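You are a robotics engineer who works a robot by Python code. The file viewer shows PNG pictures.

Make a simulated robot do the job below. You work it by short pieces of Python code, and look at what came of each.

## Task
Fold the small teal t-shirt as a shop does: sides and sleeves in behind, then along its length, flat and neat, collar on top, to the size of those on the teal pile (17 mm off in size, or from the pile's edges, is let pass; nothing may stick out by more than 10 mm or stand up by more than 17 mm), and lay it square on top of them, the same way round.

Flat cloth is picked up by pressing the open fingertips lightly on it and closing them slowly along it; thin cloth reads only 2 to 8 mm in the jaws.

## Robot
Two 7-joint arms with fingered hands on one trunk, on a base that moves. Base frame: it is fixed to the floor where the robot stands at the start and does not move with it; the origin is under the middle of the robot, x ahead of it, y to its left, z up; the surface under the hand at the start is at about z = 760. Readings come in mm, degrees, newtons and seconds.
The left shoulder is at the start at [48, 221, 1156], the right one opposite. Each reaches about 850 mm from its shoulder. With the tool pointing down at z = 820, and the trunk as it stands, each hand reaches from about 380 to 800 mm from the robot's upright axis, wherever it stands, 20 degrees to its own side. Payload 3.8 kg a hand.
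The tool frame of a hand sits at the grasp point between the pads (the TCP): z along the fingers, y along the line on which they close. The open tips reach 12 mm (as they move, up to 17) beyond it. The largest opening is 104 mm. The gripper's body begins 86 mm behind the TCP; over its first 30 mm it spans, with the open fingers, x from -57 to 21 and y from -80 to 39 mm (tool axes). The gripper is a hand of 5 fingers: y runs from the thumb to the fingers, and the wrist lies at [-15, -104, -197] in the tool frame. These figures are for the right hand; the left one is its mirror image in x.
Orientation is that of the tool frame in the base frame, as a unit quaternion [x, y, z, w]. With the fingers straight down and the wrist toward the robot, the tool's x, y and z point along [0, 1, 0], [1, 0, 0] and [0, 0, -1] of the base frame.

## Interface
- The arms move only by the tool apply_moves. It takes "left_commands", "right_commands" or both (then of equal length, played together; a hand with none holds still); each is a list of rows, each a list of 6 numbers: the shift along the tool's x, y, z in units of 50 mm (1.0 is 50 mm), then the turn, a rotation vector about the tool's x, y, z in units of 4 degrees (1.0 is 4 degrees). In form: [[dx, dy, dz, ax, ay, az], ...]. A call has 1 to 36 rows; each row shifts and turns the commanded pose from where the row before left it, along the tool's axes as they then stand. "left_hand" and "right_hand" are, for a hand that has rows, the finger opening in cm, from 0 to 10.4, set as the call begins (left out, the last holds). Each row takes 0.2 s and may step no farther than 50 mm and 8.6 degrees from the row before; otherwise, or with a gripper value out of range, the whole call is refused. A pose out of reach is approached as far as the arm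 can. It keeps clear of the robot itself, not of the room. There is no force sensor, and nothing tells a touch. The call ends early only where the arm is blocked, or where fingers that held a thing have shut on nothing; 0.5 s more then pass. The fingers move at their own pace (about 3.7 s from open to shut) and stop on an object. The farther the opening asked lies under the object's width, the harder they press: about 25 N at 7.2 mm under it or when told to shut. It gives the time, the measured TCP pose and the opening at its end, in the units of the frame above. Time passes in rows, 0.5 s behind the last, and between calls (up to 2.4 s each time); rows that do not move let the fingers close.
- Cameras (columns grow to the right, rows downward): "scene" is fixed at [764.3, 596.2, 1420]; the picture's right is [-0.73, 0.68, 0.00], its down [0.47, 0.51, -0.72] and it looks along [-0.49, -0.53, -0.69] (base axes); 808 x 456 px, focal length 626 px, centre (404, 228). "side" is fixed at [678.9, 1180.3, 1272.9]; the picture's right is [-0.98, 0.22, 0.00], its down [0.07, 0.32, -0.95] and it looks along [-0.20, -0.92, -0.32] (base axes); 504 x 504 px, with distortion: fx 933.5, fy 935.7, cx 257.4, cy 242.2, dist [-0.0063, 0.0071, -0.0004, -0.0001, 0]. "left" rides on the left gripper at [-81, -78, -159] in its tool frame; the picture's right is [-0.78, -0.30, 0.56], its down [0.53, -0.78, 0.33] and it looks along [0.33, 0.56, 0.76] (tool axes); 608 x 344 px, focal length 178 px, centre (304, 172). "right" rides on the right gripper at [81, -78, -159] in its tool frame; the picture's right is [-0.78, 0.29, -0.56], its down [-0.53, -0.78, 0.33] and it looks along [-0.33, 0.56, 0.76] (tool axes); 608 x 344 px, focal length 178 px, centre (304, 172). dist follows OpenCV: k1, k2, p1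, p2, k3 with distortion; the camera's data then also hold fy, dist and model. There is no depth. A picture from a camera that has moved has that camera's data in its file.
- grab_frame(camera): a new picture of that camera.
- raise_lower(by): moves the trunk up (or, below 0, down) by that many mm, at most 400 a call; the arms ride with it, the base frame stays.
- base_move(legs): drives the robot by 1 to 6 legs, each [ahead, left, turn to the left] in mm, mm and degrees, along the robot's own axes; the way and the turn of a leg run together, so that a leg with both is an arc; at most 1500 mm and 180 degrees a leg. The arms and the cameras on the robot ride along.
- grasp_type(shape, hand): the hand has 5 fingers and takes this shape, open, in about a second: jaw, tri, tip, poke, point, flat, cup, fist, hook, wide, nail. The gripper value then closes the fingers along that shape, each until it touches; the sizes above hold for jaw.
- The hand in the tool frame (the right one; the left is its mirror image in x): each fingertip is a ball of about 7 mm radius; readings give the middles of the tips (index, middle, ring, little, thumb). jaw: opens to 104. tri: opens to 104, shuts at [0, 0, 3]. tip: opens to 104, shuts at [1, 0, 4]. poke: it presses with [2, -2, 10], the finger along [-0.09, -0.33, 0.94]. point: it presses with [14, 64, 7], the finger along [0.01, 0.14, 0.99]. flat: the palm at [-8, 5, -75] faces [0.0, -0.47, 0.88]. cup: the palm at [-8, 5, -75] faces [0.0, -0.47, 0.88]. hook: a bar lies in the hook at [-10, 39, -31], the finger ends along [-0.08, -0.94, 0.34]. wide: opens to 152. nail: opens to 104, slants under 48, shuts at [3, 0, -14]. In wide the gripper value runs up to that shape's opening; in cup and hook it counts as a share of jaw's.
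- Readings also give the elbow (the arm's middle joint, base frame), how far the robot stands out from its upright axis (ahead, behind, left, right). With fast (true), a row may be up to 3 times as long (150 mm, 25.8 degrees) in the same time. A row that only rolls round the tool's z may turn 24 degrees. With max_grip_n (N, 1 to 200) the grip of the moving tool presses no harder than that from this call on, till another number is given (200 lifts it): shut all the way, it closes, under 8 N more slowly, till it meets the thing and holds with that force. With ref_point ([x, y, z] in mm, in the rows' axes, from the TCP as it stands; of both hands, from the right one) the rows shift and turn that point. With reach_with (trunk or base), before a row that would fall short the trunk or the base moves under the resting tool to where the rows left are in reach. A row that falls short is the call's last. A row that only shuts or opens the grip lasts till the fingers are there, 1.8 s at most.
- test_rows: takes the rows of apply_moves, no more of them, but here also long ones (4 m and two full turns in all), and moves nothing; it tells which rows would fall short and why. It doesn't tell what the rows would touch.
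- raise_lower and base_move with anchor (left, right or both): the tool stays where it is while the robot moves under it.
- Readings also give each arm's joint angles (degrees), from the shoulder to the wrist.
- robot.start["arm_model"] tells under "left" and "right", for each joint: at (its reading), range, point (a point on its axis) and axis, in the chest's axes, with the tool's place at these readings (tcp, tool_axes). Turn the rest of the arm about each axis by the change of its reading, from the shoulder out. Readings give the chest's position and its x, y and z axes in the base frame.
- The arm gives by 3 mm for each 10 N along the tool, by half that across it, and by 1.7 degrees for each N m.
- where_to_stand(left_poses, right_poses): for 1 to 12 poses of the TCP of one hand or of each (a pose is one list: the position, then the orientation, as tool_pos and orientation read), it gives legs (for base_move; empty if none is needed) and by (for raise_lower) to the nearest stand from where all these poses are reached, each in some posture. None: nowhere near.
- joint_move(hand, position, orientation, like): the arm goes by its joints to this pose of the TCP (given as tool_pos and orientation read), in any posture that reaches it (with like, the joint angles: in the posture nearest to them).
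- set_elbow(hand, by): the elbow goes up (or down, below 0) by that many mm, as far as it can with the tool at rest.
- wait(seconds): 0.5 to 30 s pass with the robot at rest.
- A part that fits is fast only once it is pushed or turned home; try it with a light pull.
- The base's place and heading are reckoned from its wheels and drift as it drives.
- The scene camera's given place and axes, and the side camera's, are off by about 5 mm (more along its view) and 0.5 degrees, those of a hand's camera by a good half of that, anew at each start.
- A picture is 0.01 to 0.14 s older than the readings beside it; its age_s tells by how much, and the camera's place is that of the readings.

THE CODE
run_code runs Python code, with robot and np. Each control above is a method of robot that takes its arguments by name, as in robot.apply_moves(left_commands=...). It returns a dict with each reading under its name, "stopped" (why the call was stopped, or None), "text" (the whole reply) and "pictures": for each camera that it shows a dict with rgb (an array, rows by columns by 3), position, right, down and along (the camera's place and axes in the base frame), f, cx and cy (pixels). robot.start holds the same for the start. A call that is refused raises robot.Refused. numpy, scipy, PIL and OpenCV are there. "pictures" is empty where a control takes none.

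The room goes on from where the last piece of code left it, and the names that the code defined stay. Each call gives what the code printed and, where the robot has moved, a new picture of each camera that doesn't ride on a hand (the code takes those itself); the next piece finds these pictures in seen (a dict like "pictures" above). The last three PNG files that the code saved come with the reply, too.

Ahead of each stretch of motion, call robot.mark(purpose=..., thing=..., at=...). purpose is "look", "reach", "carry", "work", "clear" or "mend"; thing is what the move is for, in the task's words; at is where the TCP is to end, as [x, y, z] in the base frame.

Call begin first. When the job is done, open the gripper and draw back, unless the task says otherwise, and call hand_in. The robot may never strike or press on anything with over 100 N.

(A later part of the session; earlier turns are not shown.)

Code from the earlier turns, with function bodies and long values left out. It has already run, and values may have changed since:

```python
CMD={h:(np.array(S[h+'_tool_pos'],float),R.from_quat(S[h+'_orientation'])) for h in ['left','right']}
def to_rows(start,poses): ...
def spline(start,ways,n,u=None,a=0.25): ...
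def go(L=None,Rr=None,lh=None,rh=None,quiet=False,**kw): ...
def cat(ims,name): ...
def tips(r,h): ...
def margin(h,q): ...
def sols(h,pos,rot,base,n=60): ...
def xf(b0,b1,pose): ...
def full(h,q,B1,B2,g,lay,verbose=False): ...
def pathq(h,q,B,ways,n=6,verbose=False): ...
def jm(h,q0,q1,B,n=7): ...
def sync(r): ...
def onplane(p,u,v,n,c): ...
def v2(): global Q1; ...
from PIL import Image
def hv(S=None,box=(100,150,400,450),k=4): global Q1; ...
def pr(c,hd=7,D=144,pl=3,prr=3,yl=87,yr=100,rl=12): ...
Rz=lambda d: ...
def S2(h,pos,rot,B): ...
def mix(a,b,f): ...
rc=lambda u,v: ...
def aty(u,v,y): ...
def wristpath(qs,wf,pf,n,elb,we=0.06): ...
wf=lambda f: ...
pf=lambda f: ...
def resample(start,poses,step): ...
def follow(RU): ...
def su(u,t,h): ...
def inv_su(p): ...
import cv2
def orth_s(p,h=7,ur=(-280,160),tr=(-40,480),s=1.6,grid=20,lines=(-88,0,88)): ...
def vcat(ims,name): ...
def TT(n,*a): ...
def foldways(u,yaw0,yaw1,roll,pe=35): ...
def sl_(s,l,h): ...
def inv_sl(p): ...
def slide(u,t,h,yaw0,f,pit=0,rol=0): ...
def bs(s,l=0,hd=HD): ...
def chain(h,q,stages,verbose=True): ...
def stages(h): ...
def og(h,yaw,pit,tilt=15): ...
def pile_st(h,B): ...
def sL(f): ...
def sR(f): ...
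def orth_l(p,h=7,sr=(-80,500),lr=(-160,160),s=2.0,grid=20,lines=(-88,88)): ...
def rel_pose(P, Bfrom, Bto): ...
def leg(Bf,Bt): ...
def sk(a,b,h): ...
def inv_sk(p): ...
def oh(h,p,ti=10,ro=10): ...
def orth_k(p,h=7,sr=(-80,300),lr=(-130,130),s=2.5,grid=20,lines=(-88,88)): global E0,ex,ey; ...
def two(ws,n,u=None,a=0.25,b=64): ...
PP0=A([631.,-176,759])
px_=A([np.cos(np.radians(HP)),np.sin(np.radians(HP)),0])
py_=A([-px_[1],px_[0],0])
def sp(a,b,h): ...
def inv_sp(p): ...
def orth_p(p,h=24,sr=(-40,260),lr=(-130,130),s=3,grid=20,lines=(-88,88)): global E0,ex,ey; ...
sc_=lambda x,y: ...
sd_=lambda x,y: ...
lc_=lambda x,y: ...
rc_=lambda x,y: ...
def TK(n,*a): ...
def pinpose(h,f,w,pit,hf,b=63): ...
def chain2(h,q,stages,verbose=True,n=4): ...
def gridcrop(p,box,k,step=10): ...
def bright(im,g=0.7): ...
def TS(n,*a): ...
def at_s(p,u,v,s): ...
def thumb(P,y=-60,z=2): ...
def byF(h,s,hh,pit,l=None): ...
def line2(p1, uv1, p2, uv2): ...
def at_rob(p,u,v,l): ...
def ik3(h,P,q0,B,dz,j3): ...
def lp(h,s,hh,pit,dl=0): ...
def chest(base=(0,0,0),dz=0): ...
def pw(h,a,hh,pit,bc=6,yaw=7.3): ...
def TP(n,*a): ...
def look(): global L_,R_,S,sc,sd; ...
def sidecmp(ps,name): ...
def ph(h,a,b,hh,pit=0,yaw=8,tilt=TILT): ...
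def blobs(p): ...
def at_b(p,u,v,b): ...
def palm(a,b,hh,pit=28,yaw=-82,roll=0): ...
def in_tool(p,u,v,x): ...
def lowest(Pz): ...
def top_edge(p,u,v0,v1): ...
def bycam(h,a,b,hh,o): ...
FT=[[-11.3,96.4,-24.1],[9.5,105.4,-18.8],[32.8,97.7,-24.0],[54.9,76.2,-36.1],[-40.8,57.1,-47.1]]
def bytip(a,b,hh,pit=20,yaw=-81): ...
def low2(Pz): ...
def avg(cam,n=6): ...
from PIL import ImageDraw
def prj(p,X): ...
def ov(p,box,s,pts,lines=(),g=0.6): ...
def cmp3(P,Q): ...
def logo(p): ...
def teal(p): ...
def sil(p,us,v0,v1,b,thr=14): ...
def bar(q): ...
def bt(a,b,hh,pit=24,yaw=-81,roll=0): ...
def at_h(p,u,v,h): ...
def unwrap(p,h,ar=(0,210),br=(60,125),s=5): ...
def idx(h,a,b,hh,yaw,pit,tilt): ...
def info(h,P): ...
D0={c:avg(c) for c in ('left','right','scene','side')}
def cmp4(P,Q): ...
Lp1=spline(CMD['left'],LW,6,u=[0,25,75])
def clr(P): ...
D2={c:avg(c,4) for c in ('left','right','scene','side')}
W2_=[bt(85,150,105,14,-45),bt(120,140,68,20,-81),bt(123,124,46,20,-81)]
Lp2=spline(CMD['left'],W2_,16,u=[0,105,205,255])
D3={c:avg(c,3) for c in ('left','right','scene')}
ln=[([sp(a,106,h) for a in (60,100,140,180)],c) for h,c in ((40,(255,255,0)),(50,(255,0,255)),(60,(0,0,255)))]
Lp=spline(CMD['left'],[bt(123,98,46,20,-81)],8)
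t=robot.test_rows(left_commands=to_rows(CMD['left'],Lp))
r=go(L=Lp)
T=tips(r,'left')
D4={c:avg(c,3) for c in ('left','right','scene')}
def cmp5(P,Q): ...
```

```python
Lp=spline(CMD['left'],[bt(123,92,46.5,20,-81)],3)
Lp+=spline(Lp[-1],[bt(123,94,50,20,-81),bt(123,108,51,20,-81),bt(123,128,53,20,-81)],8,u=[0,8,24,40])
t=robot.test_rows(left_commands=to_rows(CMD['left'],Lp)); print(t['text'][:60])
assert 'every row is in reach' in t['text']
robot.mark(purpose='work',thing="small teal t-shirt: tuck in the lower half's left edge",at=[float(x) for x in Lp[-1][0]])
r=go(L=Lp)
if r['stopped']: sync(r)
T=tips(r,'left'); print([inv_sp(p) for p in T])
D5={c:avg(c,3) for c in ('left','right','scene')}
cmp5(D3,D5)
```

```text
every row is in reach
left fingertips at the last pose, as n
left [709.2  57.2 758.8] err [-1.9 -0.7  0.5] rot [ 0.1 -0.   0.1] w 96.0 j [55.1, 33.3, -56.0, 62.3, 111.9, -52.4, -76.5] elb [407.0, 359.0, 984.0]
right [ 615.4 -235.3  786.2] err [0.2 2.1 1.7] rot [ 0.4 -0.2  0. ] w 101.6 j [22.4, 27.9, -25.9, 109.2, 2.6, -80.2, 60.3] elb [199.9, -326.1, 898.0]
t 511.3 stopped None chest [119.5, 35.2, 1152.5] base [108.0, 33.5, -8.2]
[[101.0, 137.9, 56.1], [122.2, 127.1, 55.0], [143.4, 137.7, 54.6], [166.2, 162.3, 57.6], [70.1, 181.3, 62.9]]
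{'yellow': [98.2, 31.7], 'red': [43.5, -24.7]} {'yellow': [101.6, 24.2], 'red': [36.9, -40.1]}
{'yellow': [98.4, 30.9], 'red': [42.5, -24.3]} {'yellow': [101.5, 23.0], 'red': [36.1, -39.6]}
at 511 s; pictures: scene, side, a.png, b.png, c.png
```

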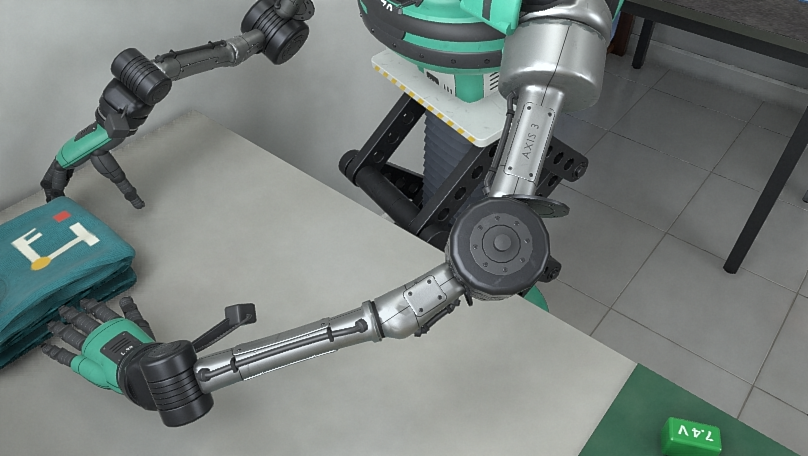

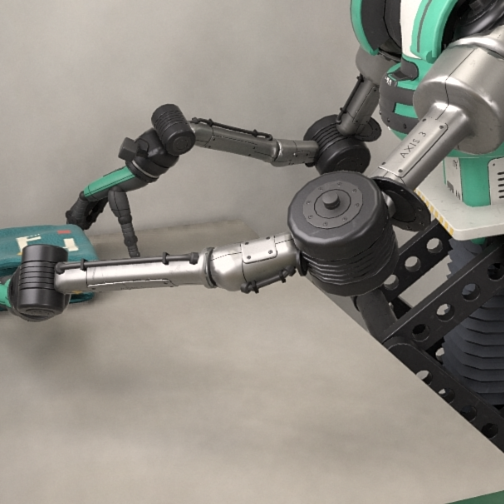

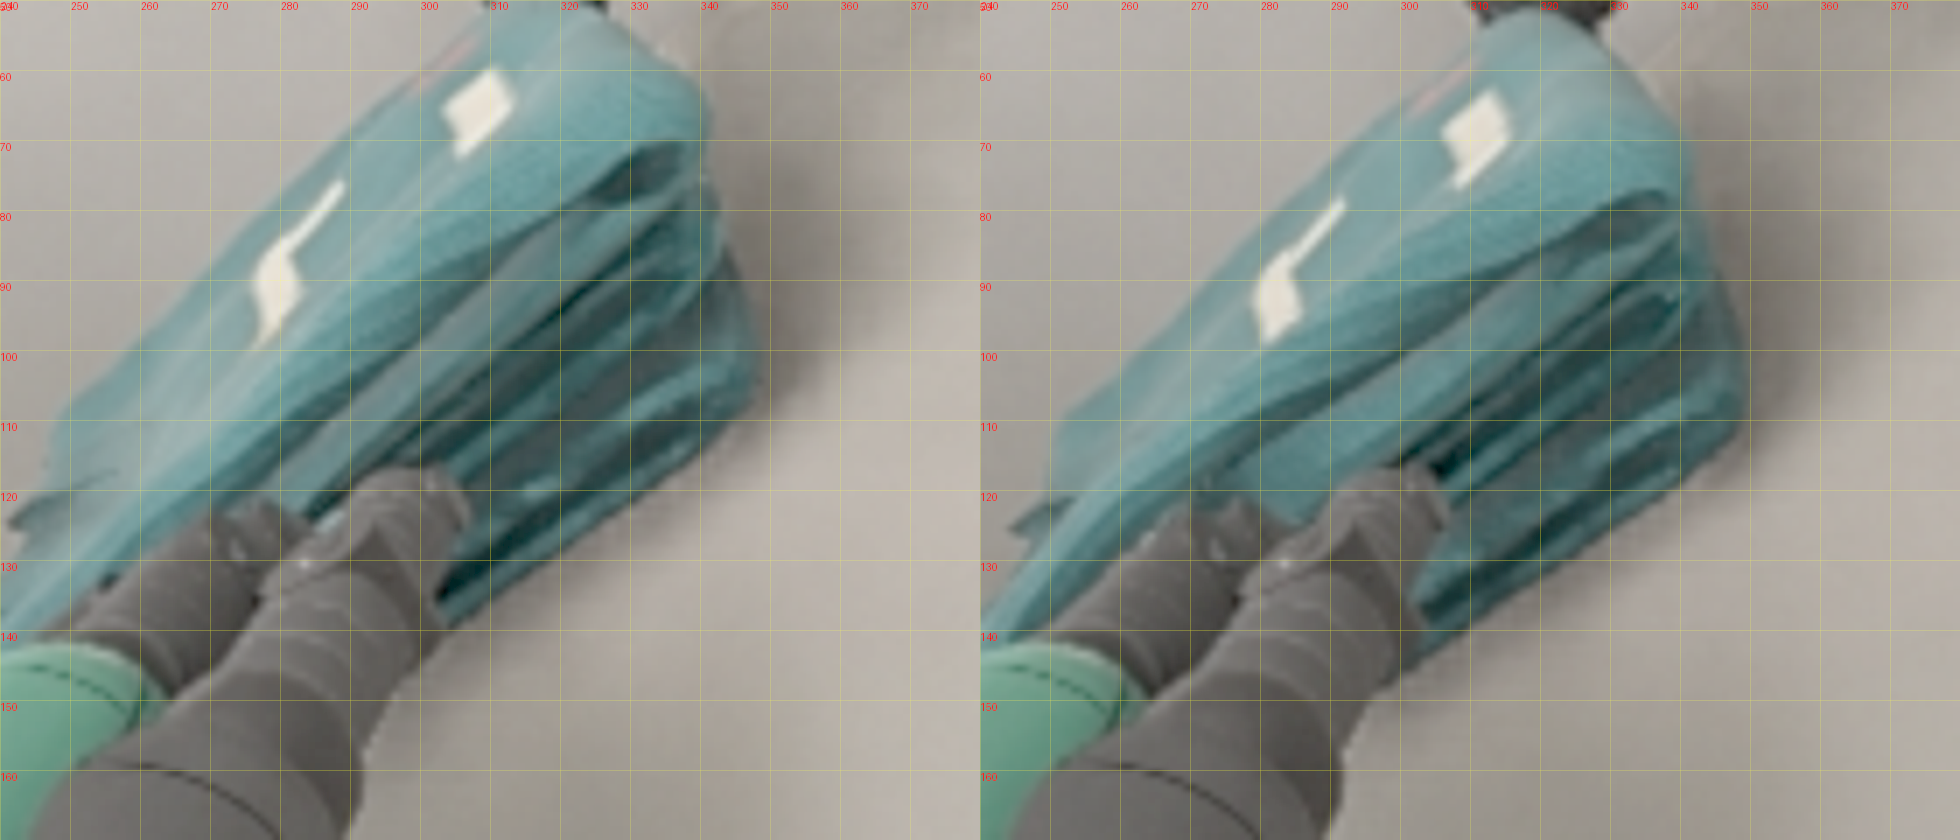

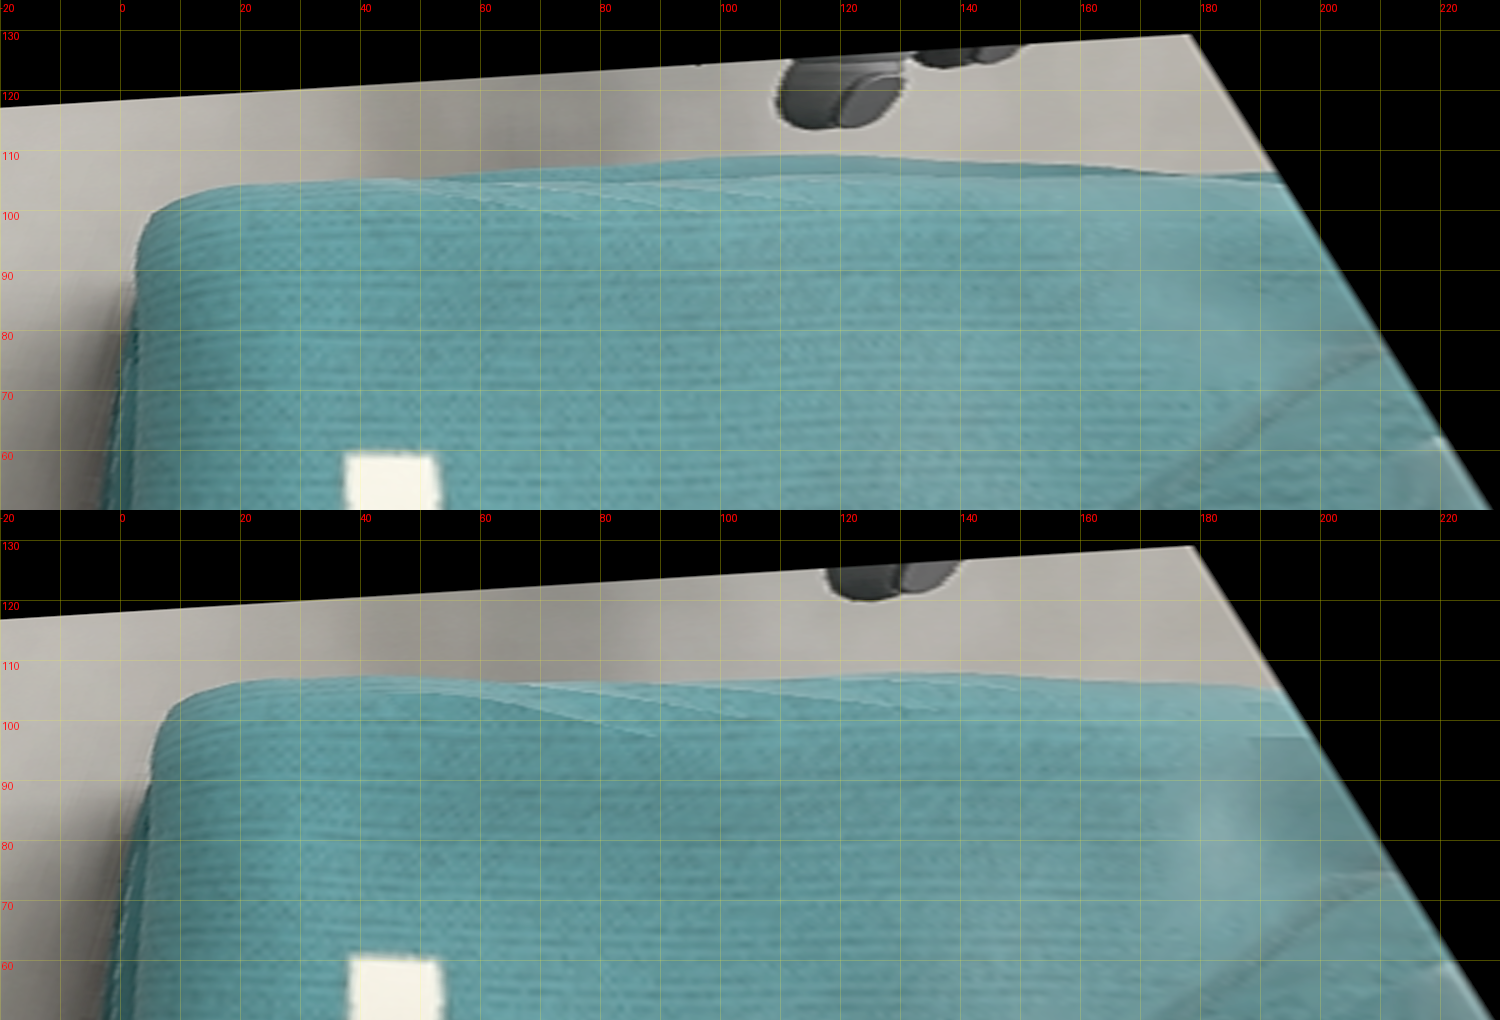

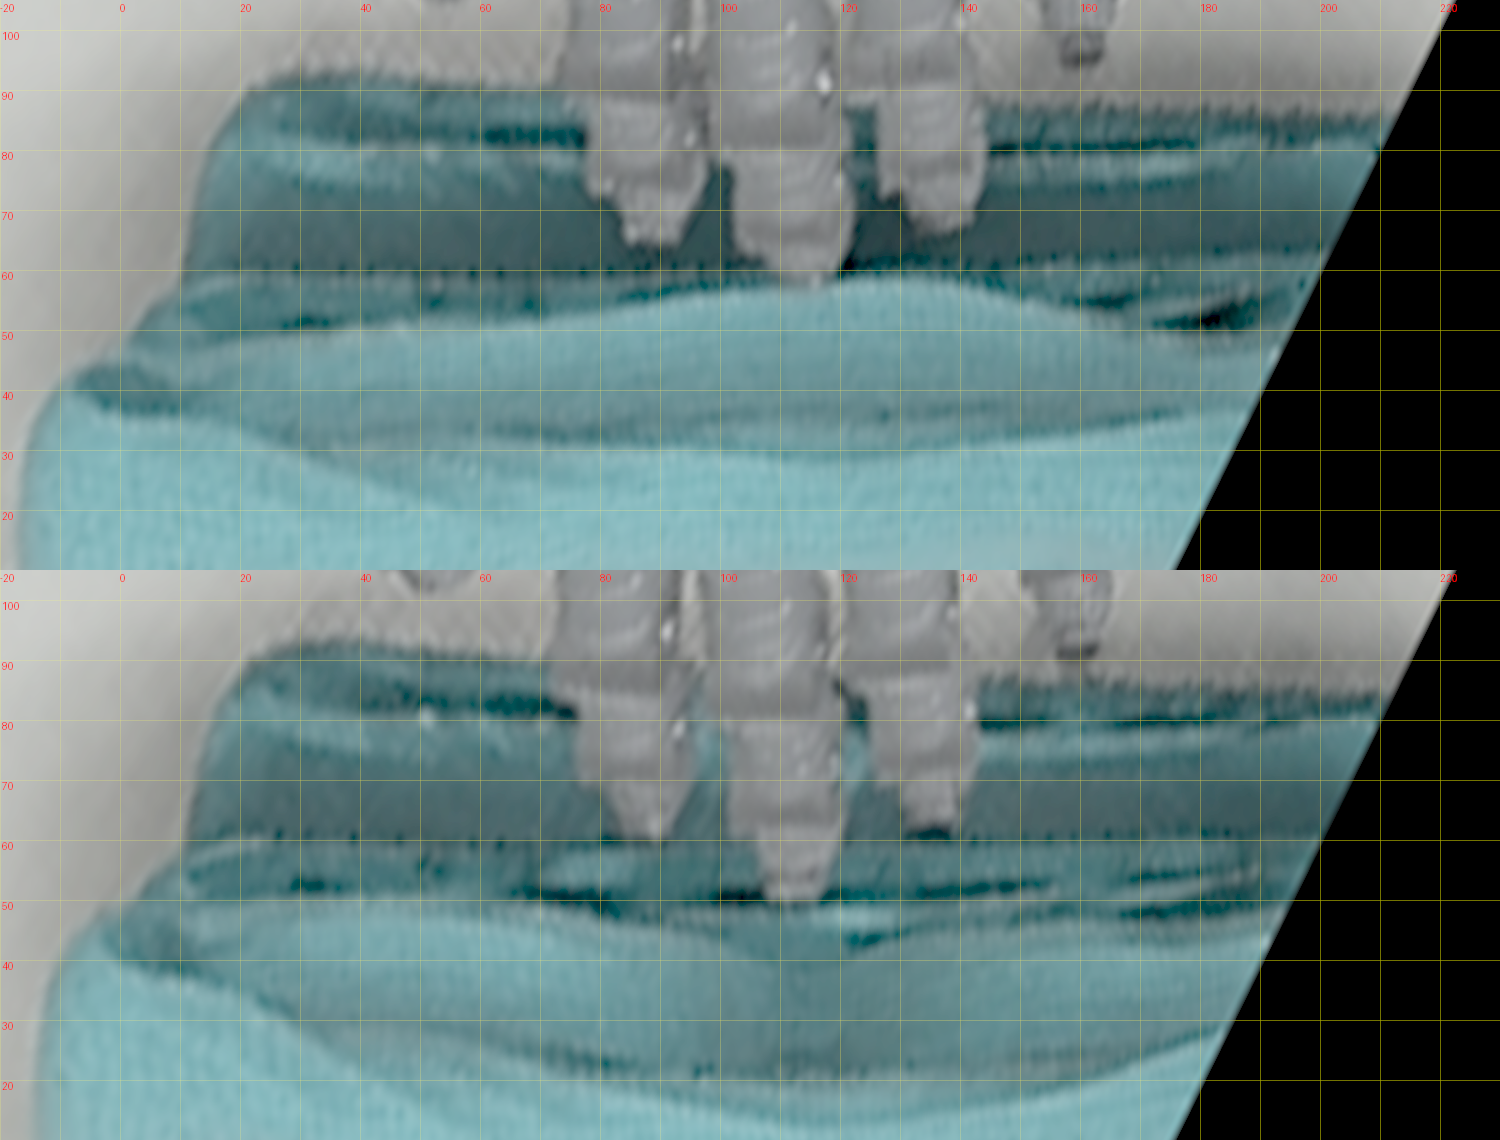

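```python
Lp=spline(CMD['left'],[bt(124,124,80,20,-81),bt(124,104,91,21,-81),bt(124,83,86,22,-81),bt(124,79,67,22,-81)],13,u=[0,27,50,72,110])
for p in Lp: print(inv_sp(p[0]+p[1].apply(FT[1])),end=' ')
t=robot.test_rows(left_commands=to_rows(CMD['left'],Lp)); print(t['text'][:60])
assert 'every row is in reach' in t['text']
robot.mark(purpose='work',thing="small teal t-shirt: pat the left edge flat",at=[float(x) for x in Lp[-1][0]])
r=go(L=Lp)
if r['stopped']: sync(r)
T=tips(r,'left'); print([inv_sp(p) for p in T])
D6={c:avg(c,3) for c in ('left','right','scene')}
cmp5(D3,D6)
```

```text
[123.1, 128.0, 56.2] [123.3, 127.4, 64.4] [123.6, 125.9, 74.1] [124.1, 123.3, 81.4] [124.1, 114.9, 87.7] [124.0, 104.1, 91.0] [124.0, 92.4, 89.7] [124.0, 83.4, 86.4] [124.0, 81.4, 82.5] [124.0, 80.0, 77.6] [124.0, 79.2, 72.5] [124.0, 79.0, 68.5] [124.0, 79.0, 67.0] every row is in reach
left fingertips at the last pose, as n
left [718.1   7.7 769.7] err [-1.1  0.1  0.6] rot [0.2 0.2 0.1] w 96.0 j [57.9, 27.0, -57.2, 58.3, 111.0, -50.5, -75.0] elb [420.8, 326.9, 984.2]
right [ 615.3 -235.2  786.3] err [0.1 2.2 1.8] rot [ 0.4 -0.2  0. ] w 101.6 j [22.4, 27.9, -25.9, 109.2, 2.6, -80.2, 60.3] elb [199.9, -326.1, 898.0]
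t 514.3 stopped None chest [119.5, 35.3, 1152.5] base [108.0, 33.5, -8.2]
[[103.1, 89.5, 69.7], [124.3, 78.7, 68.8], [145.5, 89.3, 68.1], [168.2, 114.0, 70.2], [72.1, 133.1, 75.1]]
{'yellow': [98.2, 31.7], 'red': [43.5, -24.7]} {'yellow': [101.6, 24.2], 'red': [36.9, -40.1]}
{'yellow': [98.9, 31.0], 'red': [42.9, -24.4]} {'yellow': [101.9, 22.8], 'red': [36.4, -39.8]}
at 514 s; pictures: scene, side, a.png, b.png, c.png
```

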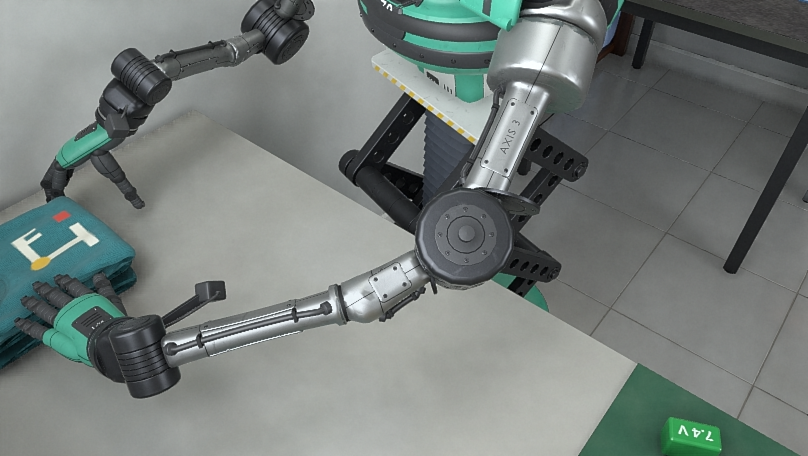

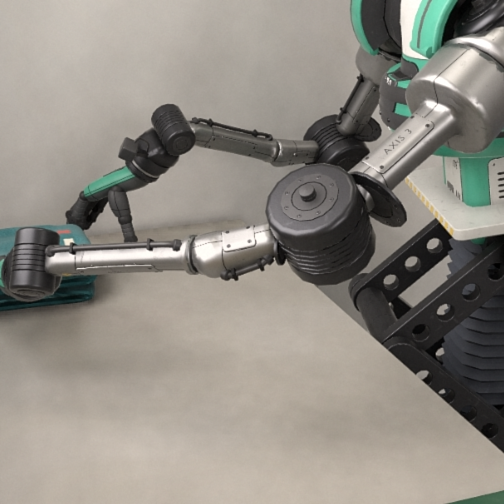

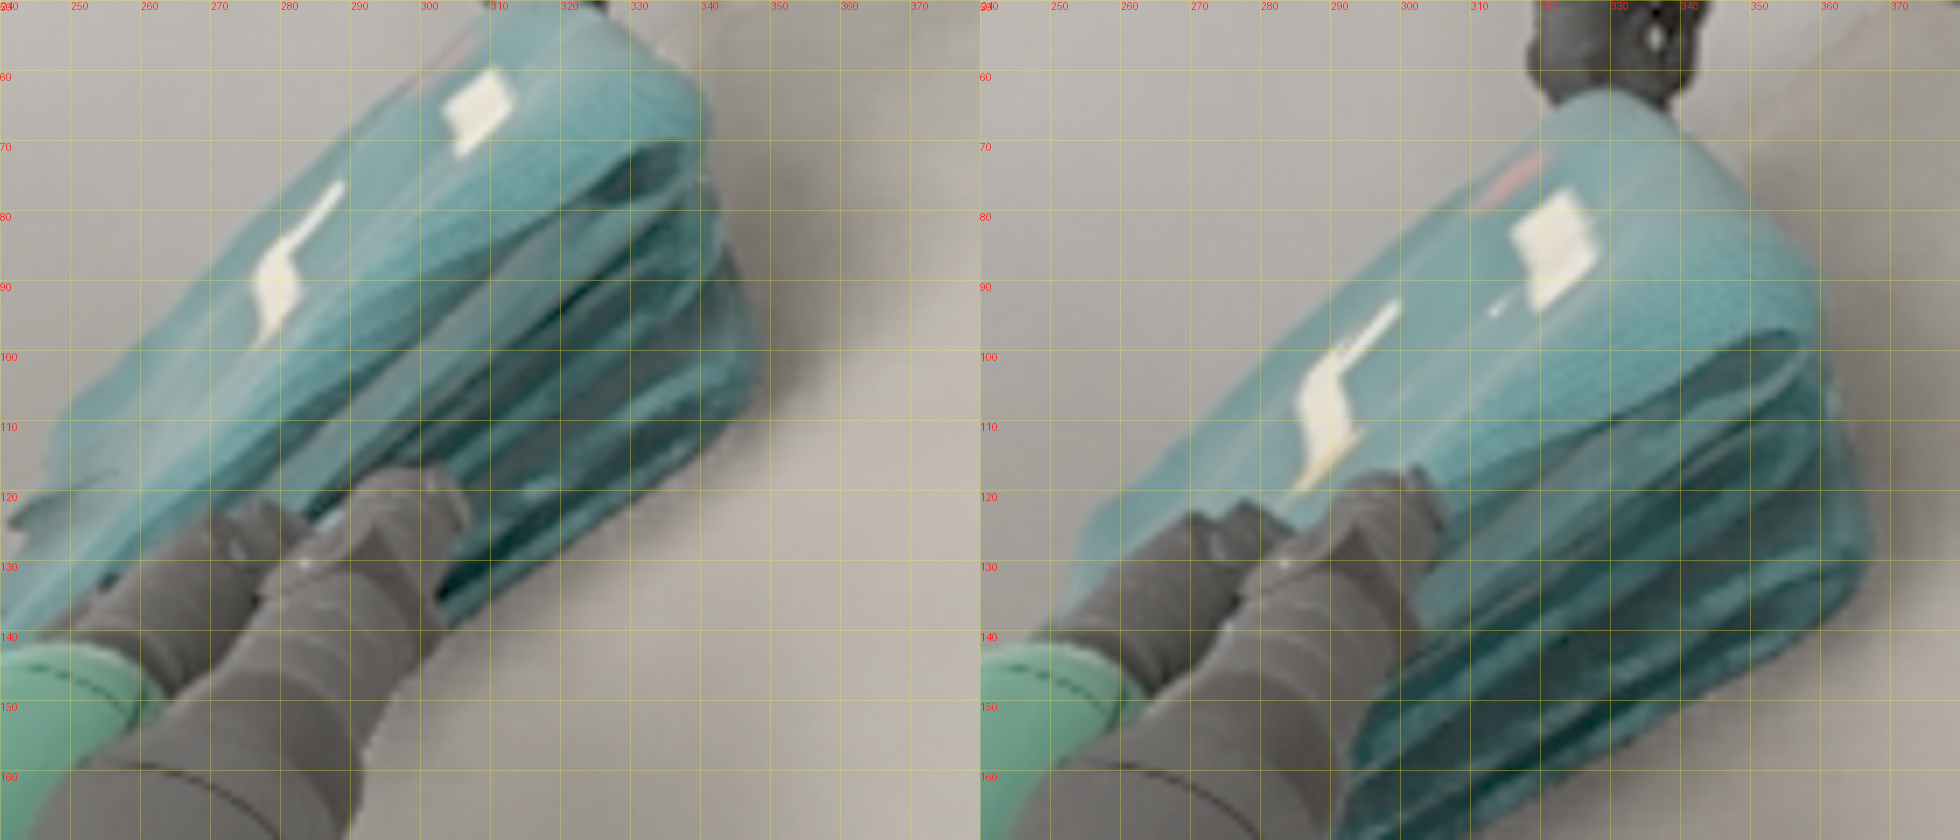

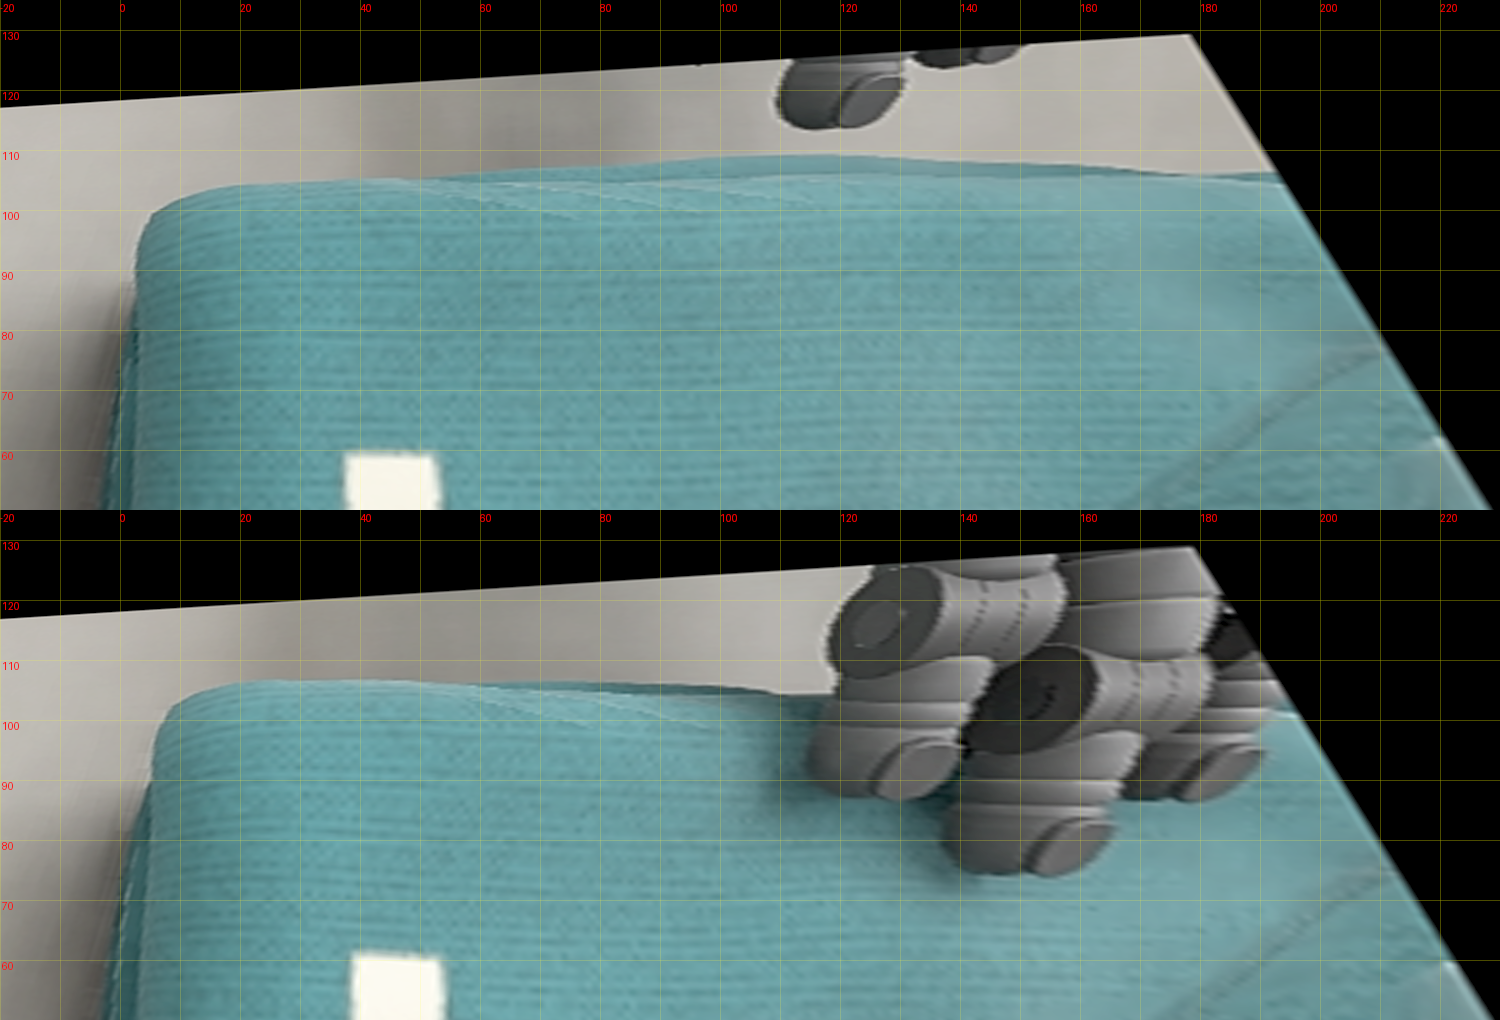

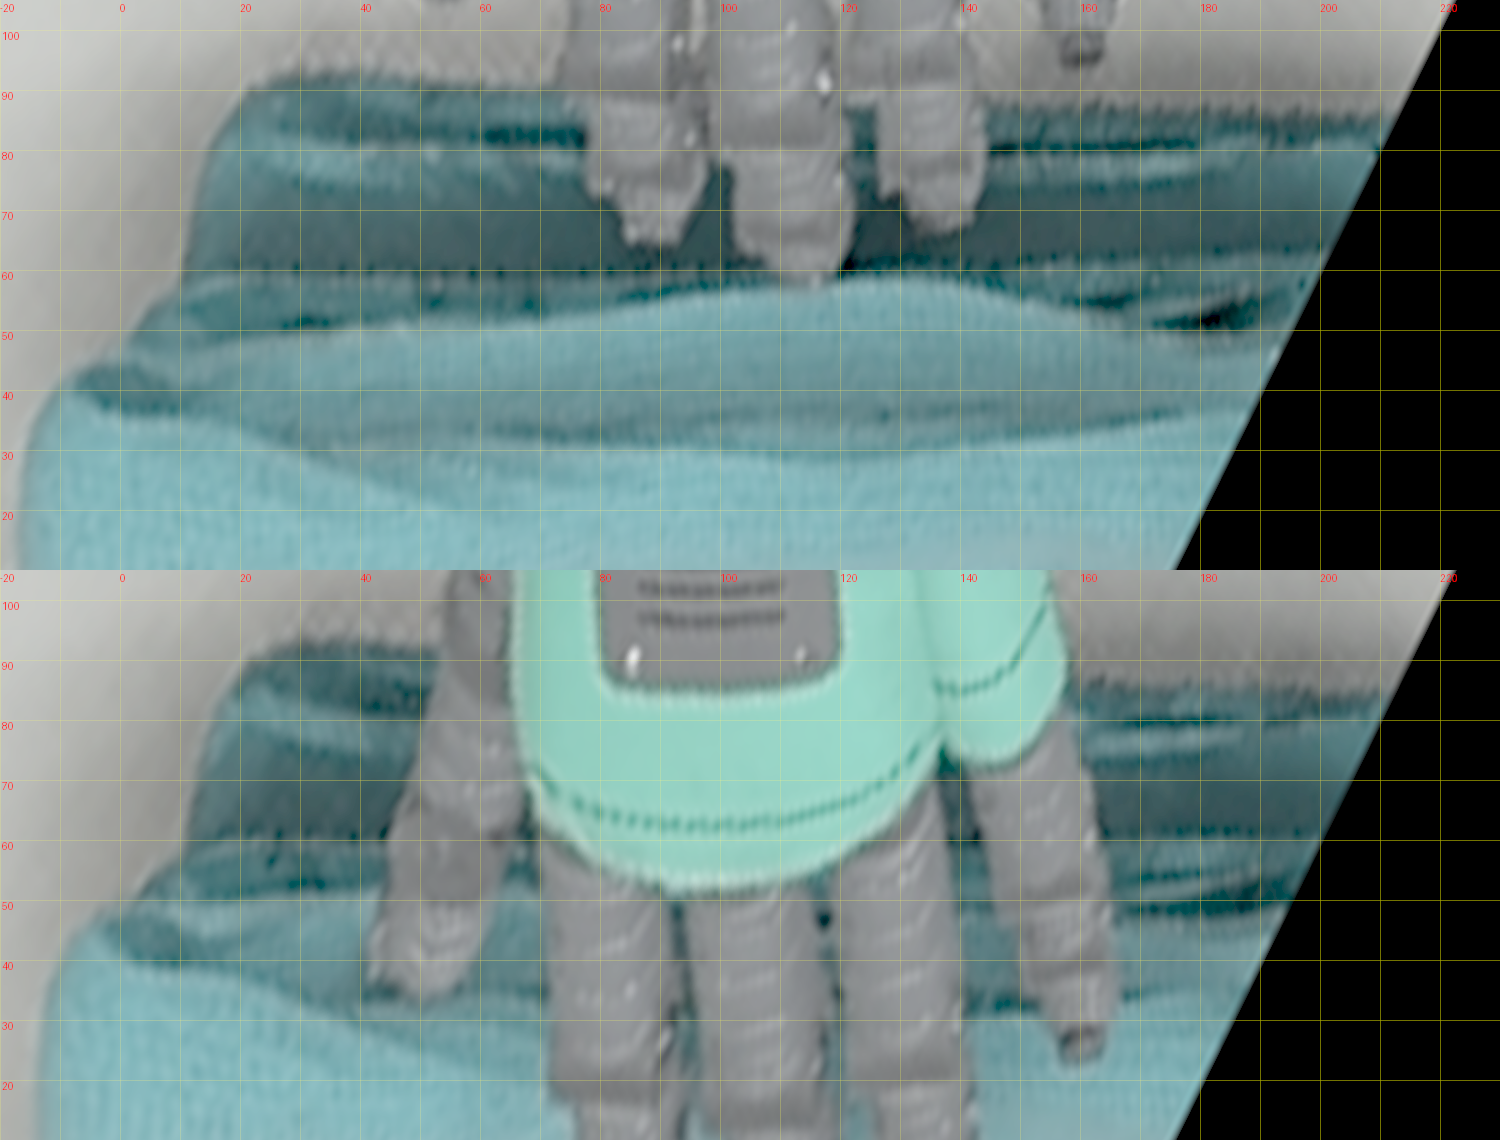

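```python
Lp=spline(CMD['left'],[bt(124,78.5,63,22,-81)],3)
Lp+=spline(Lp[-1],[bt(124,78.5,76,22,-81),bt(122,92,92,21,-81),bt(115,135,100,20,-81)],9,u=[0,20,42,75])
t=robot.test_rows(left_commands=to_rows(CMD['left'],Lp)); print(t['text'][:60])
assert 'every row is in reach' in t['text']
robot.mark(purpose='work',thing="small teal t-shirt: pat the left edge flat",at=[float(x) for x in Lp[-1][0]])
r=go(L=Lp)
if r['stopped']: sync(r)
T=tips(r,'left'); print([inv_sp(p) for p in T])
D7={c:avg(c,3) for c in ('left','right','scene')}
cmp5(D3,D7)
cat([bright(gridcrop(D7['left'],(240,50,390,200),7),0.55)],'/tmp/a.png')
```

```text
every row is in reach
left fingertips at the last pose, as n
left [700.6  63.2 805.8] err [-1.6 -0.5  0.5] rot [-0.3  0.4  0.2] w 96.0 j [56.9, 39.4, -56.7, 72.1, 111.6, -52.3, -68.6] elb [403.1, 386.1, 1001.4]
right [ 615.3 -235.2  786.2] err [0.1 2.2 1.7] rot [ 0.4 -0.2  0. ] w 101.6 j [22.3, 27.8, -25.9, 109.1, 2.5, -80.0, 60.3] elb [199.1, -326.2, 898.0]
t 517.0 stopped None chest [119.2, 35.3, 1153.3] base [108.0, 33.5, -8.2]
[[94.1, 145.4, 103.6], [115.3, 134.6, 102.4], [136.5, 145.3, 101.7], [159.1, 169.9, 104.4], [63.1, 188.7, 110.4]]
{'yellow': [98.2, 31.7], 'red': [43.5, -24.7]} {'yellow': [101.6, 24.2], 'red': [36.9, -40.1]}
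{'yellow': [98.6, 30.9], 'red': [42.8, -24.4]} {'yellow': [101.8, 23.1], 'red': [36.3, -39.7]}
at 517 s; pictures: scene, side, b.png, c.png, a.png
```

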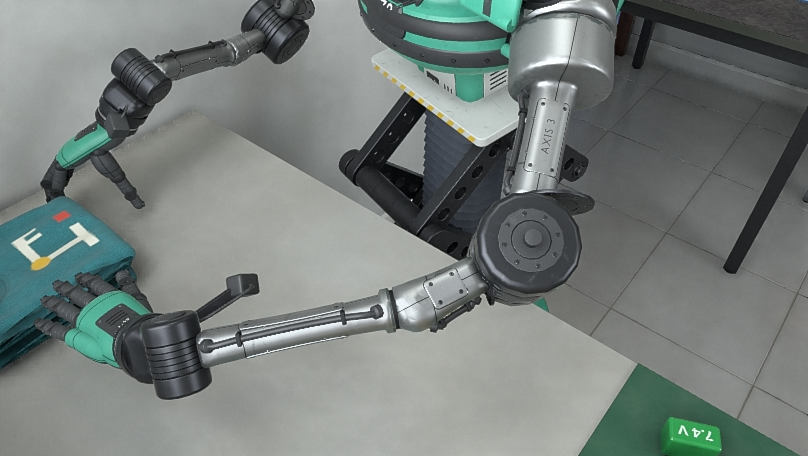

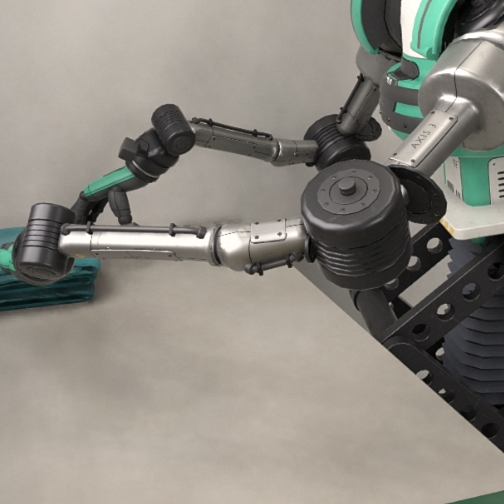

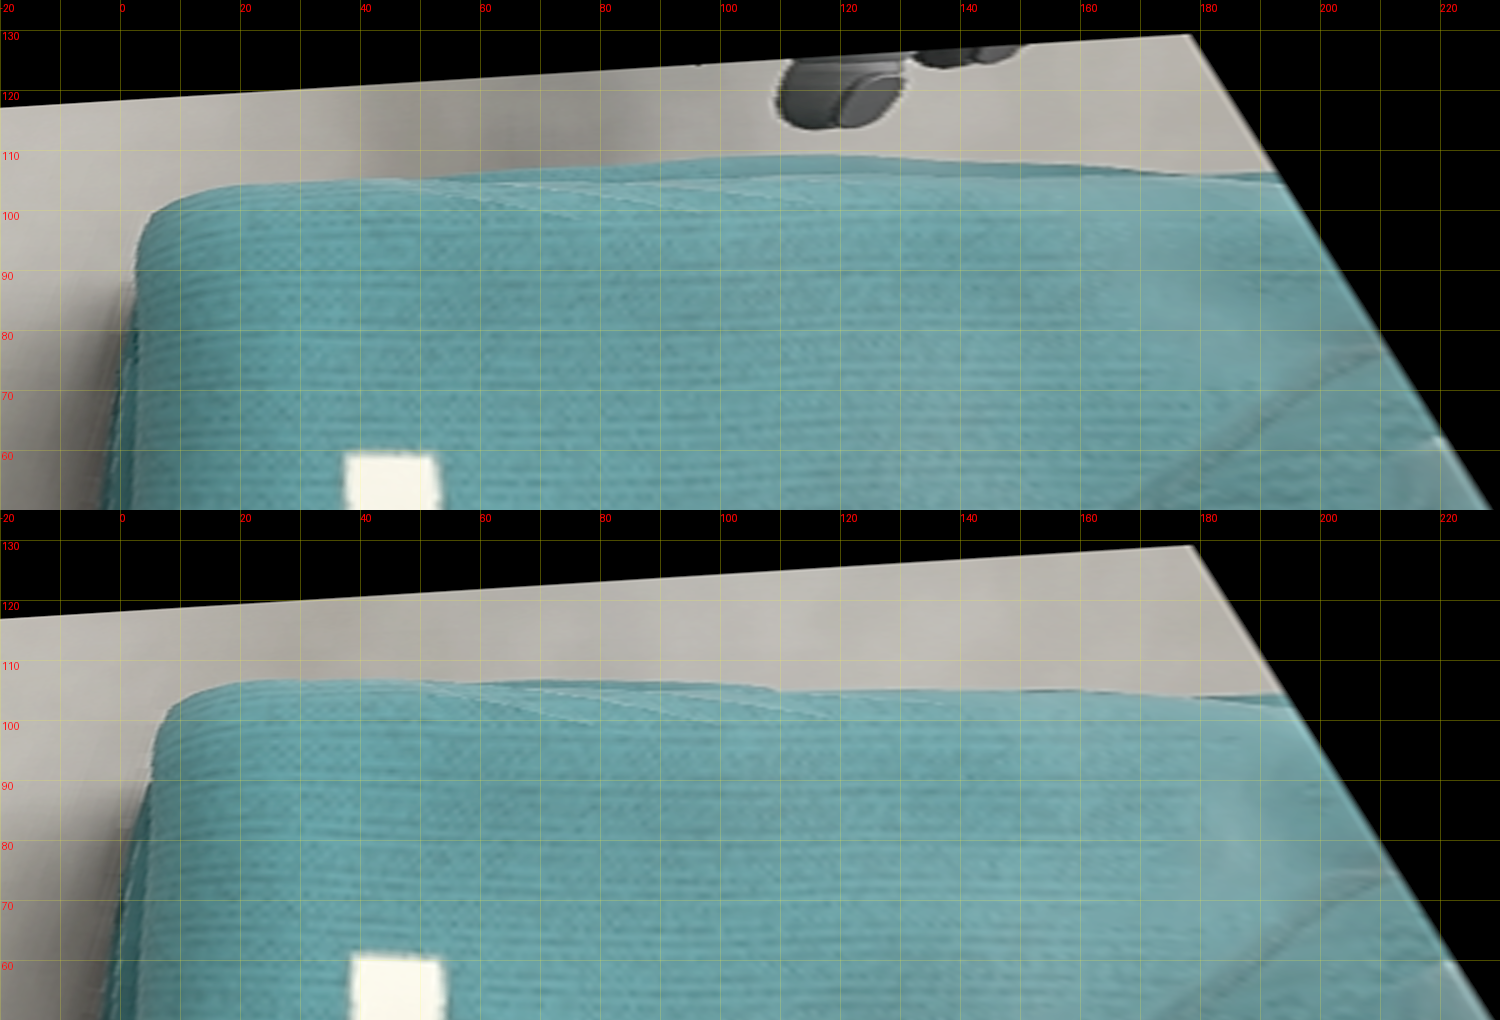

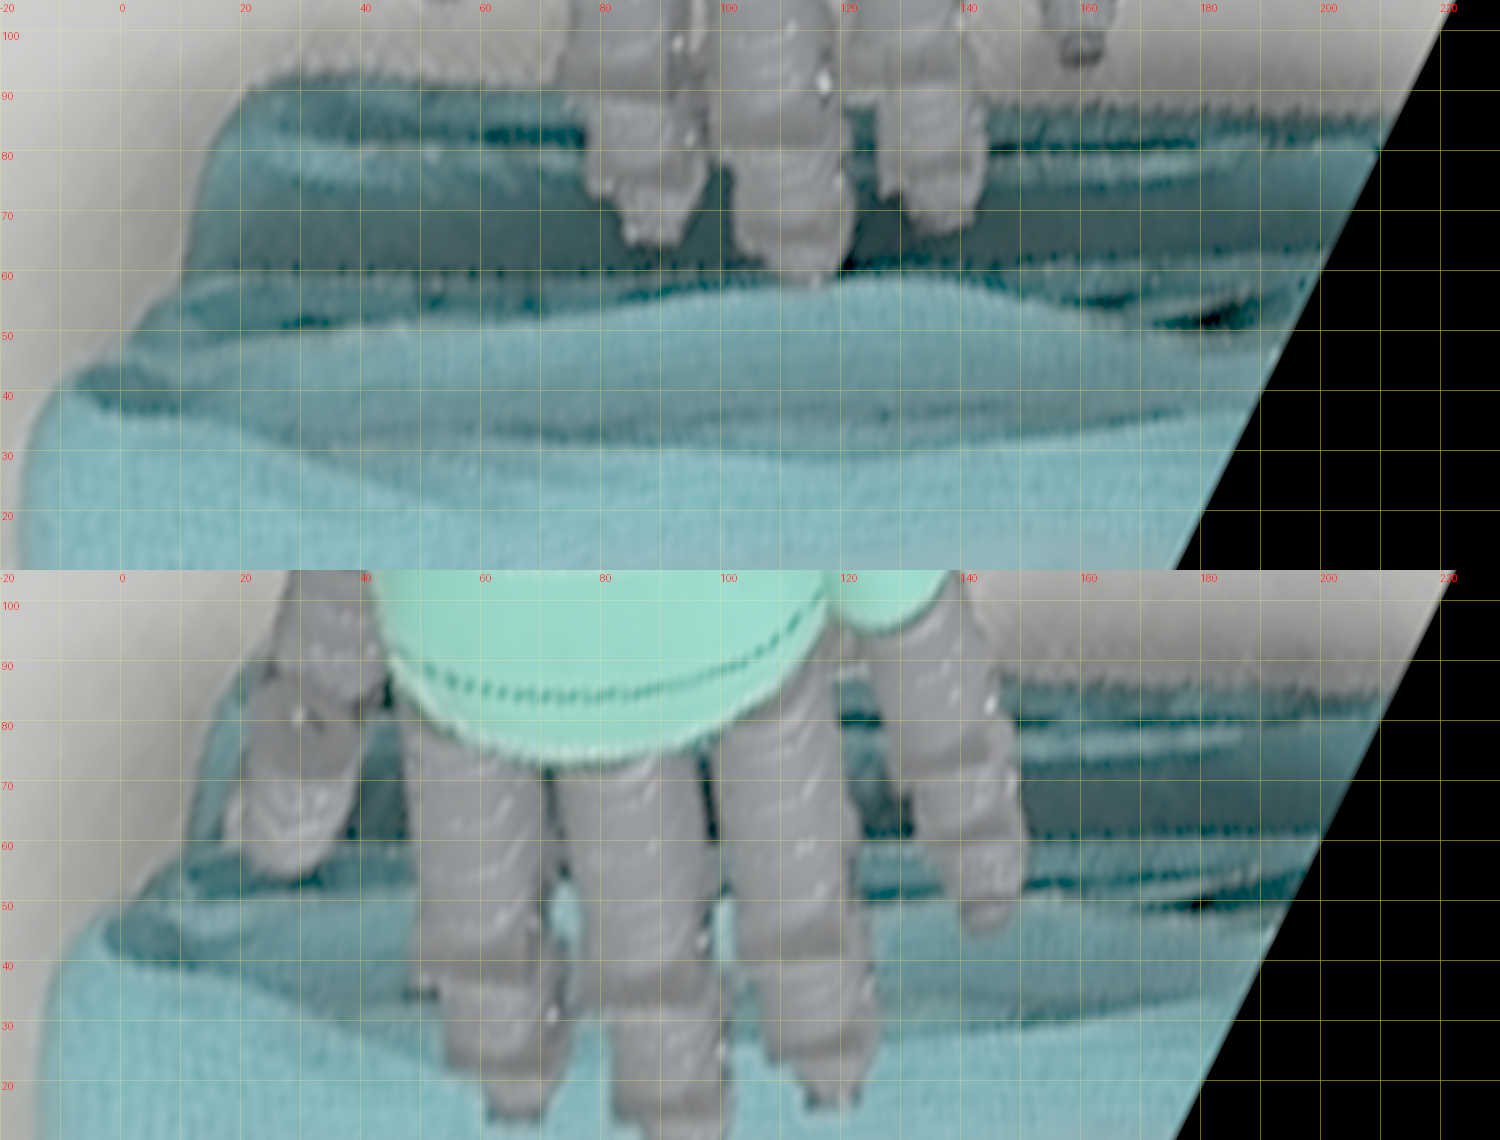

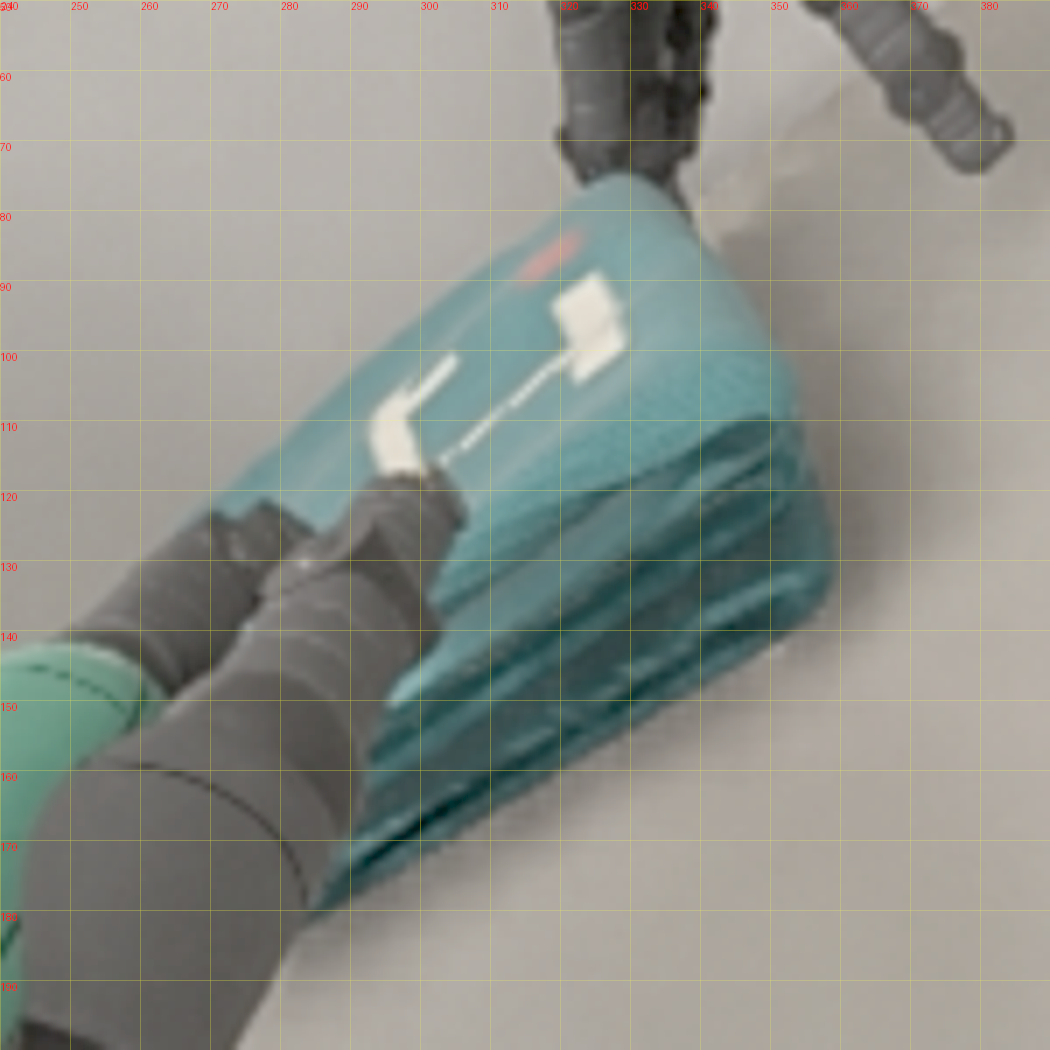

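```python
cat([bright(orth_p(p,56,(-30,240),(-120,130),3.3,10,()),0.6) for p in (D2['right'],D7['right'])],'/tmp/a.png')
s=sil(D7['left'],range(268,336,3),30,150,-66); print(inv_sp(D7['left']['position']),[(int(a),float(h)) for a,_,h in s])
s=sil(D3['left'],range(250,316,3),30,150,-66); print(inv_sp(D3['left']['position']),[(int(a),float(h)) for a,_,h in s])
# left-camera side views laid on upright planes
import scipy.ndimage as ndi
def upright(p,b,ar=(-20,230),hr=(-5,85),s=6):
    aa,hh=np.meshgrid(np.arange(ar[0],ar[1],1/s),np.arange(hr[1],hr[0],-1/s))
    X=PP0+aa[...,None]*px_+b*py_+hh[...,None]*np.array([0,0,1.]); d=X-np.array(p['position']); z=d@np.array(p['along'])
    u=p['cx']+p['f']*(d@np.array(p['right']))/z; v=p['cy']+p['f']*(d@np.array(p['down']))/z
    im=cv2.remap(p['rgb'],u.astype(np.float32),v.astype(np.float32),cv2.INTER_CUBIC)
    im=Image.fromarray((255*(im/255.)**0.5).astype(np.uint8)); d=ImageDraw.Draw(im)
    for h in range(0,hr[1],10): y=(hr[1]-h)*s; d.line([(0,y),(im.width,y)],fill=(200,200,0)); d.text((2,y),str(h),fill=(255,0,0))
    for a in range(ar[0],ar[1],20): x=(a-ar[0])*s; d.line([(x,0),(x,12)],fill=(200,200,0)); d.text((x+2,2),str(a),fill=(255,0,0))
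    return im
import cv2
vcat([upright(D3['left'],97),upright(D7['left'],97)],'/tmp/b.png')
```

```text
[20.4, 354.3, 169.8] [(168, 65.1), (158, 65.1), (148, 65.2), (138, 64.9), (128, 65.7), (118, 66.4), (108, 66.9), (99, 67.1), (90, 66.6), (82, 66.3), (73, 66.4), (64, 66.2), (56, 65.7), (49, 64.9), (41, 63.4), (34, 62.2), (-14, 119.9), (-1, 45.0)]
[27.8, 343.4, 116.0] [(183, 65.3), (175, 64.3), (165, 64.2), (155, 64.7), (146, 64.4), (136, 64.8), (126, 65.6), (117, 66.1), (108, 66.6), (99, 66.7), (91, 66.6), (83, 66.0), (74, 66.0), (66, 66.1), (59, 65.6), (52, 64.8), (47, 61.0), (41, 58.6), (34, 58.2), (27, 57.7), (15, 63.0), (9, 61.7)]
at 517 s; pictures: a.png, b.png
```

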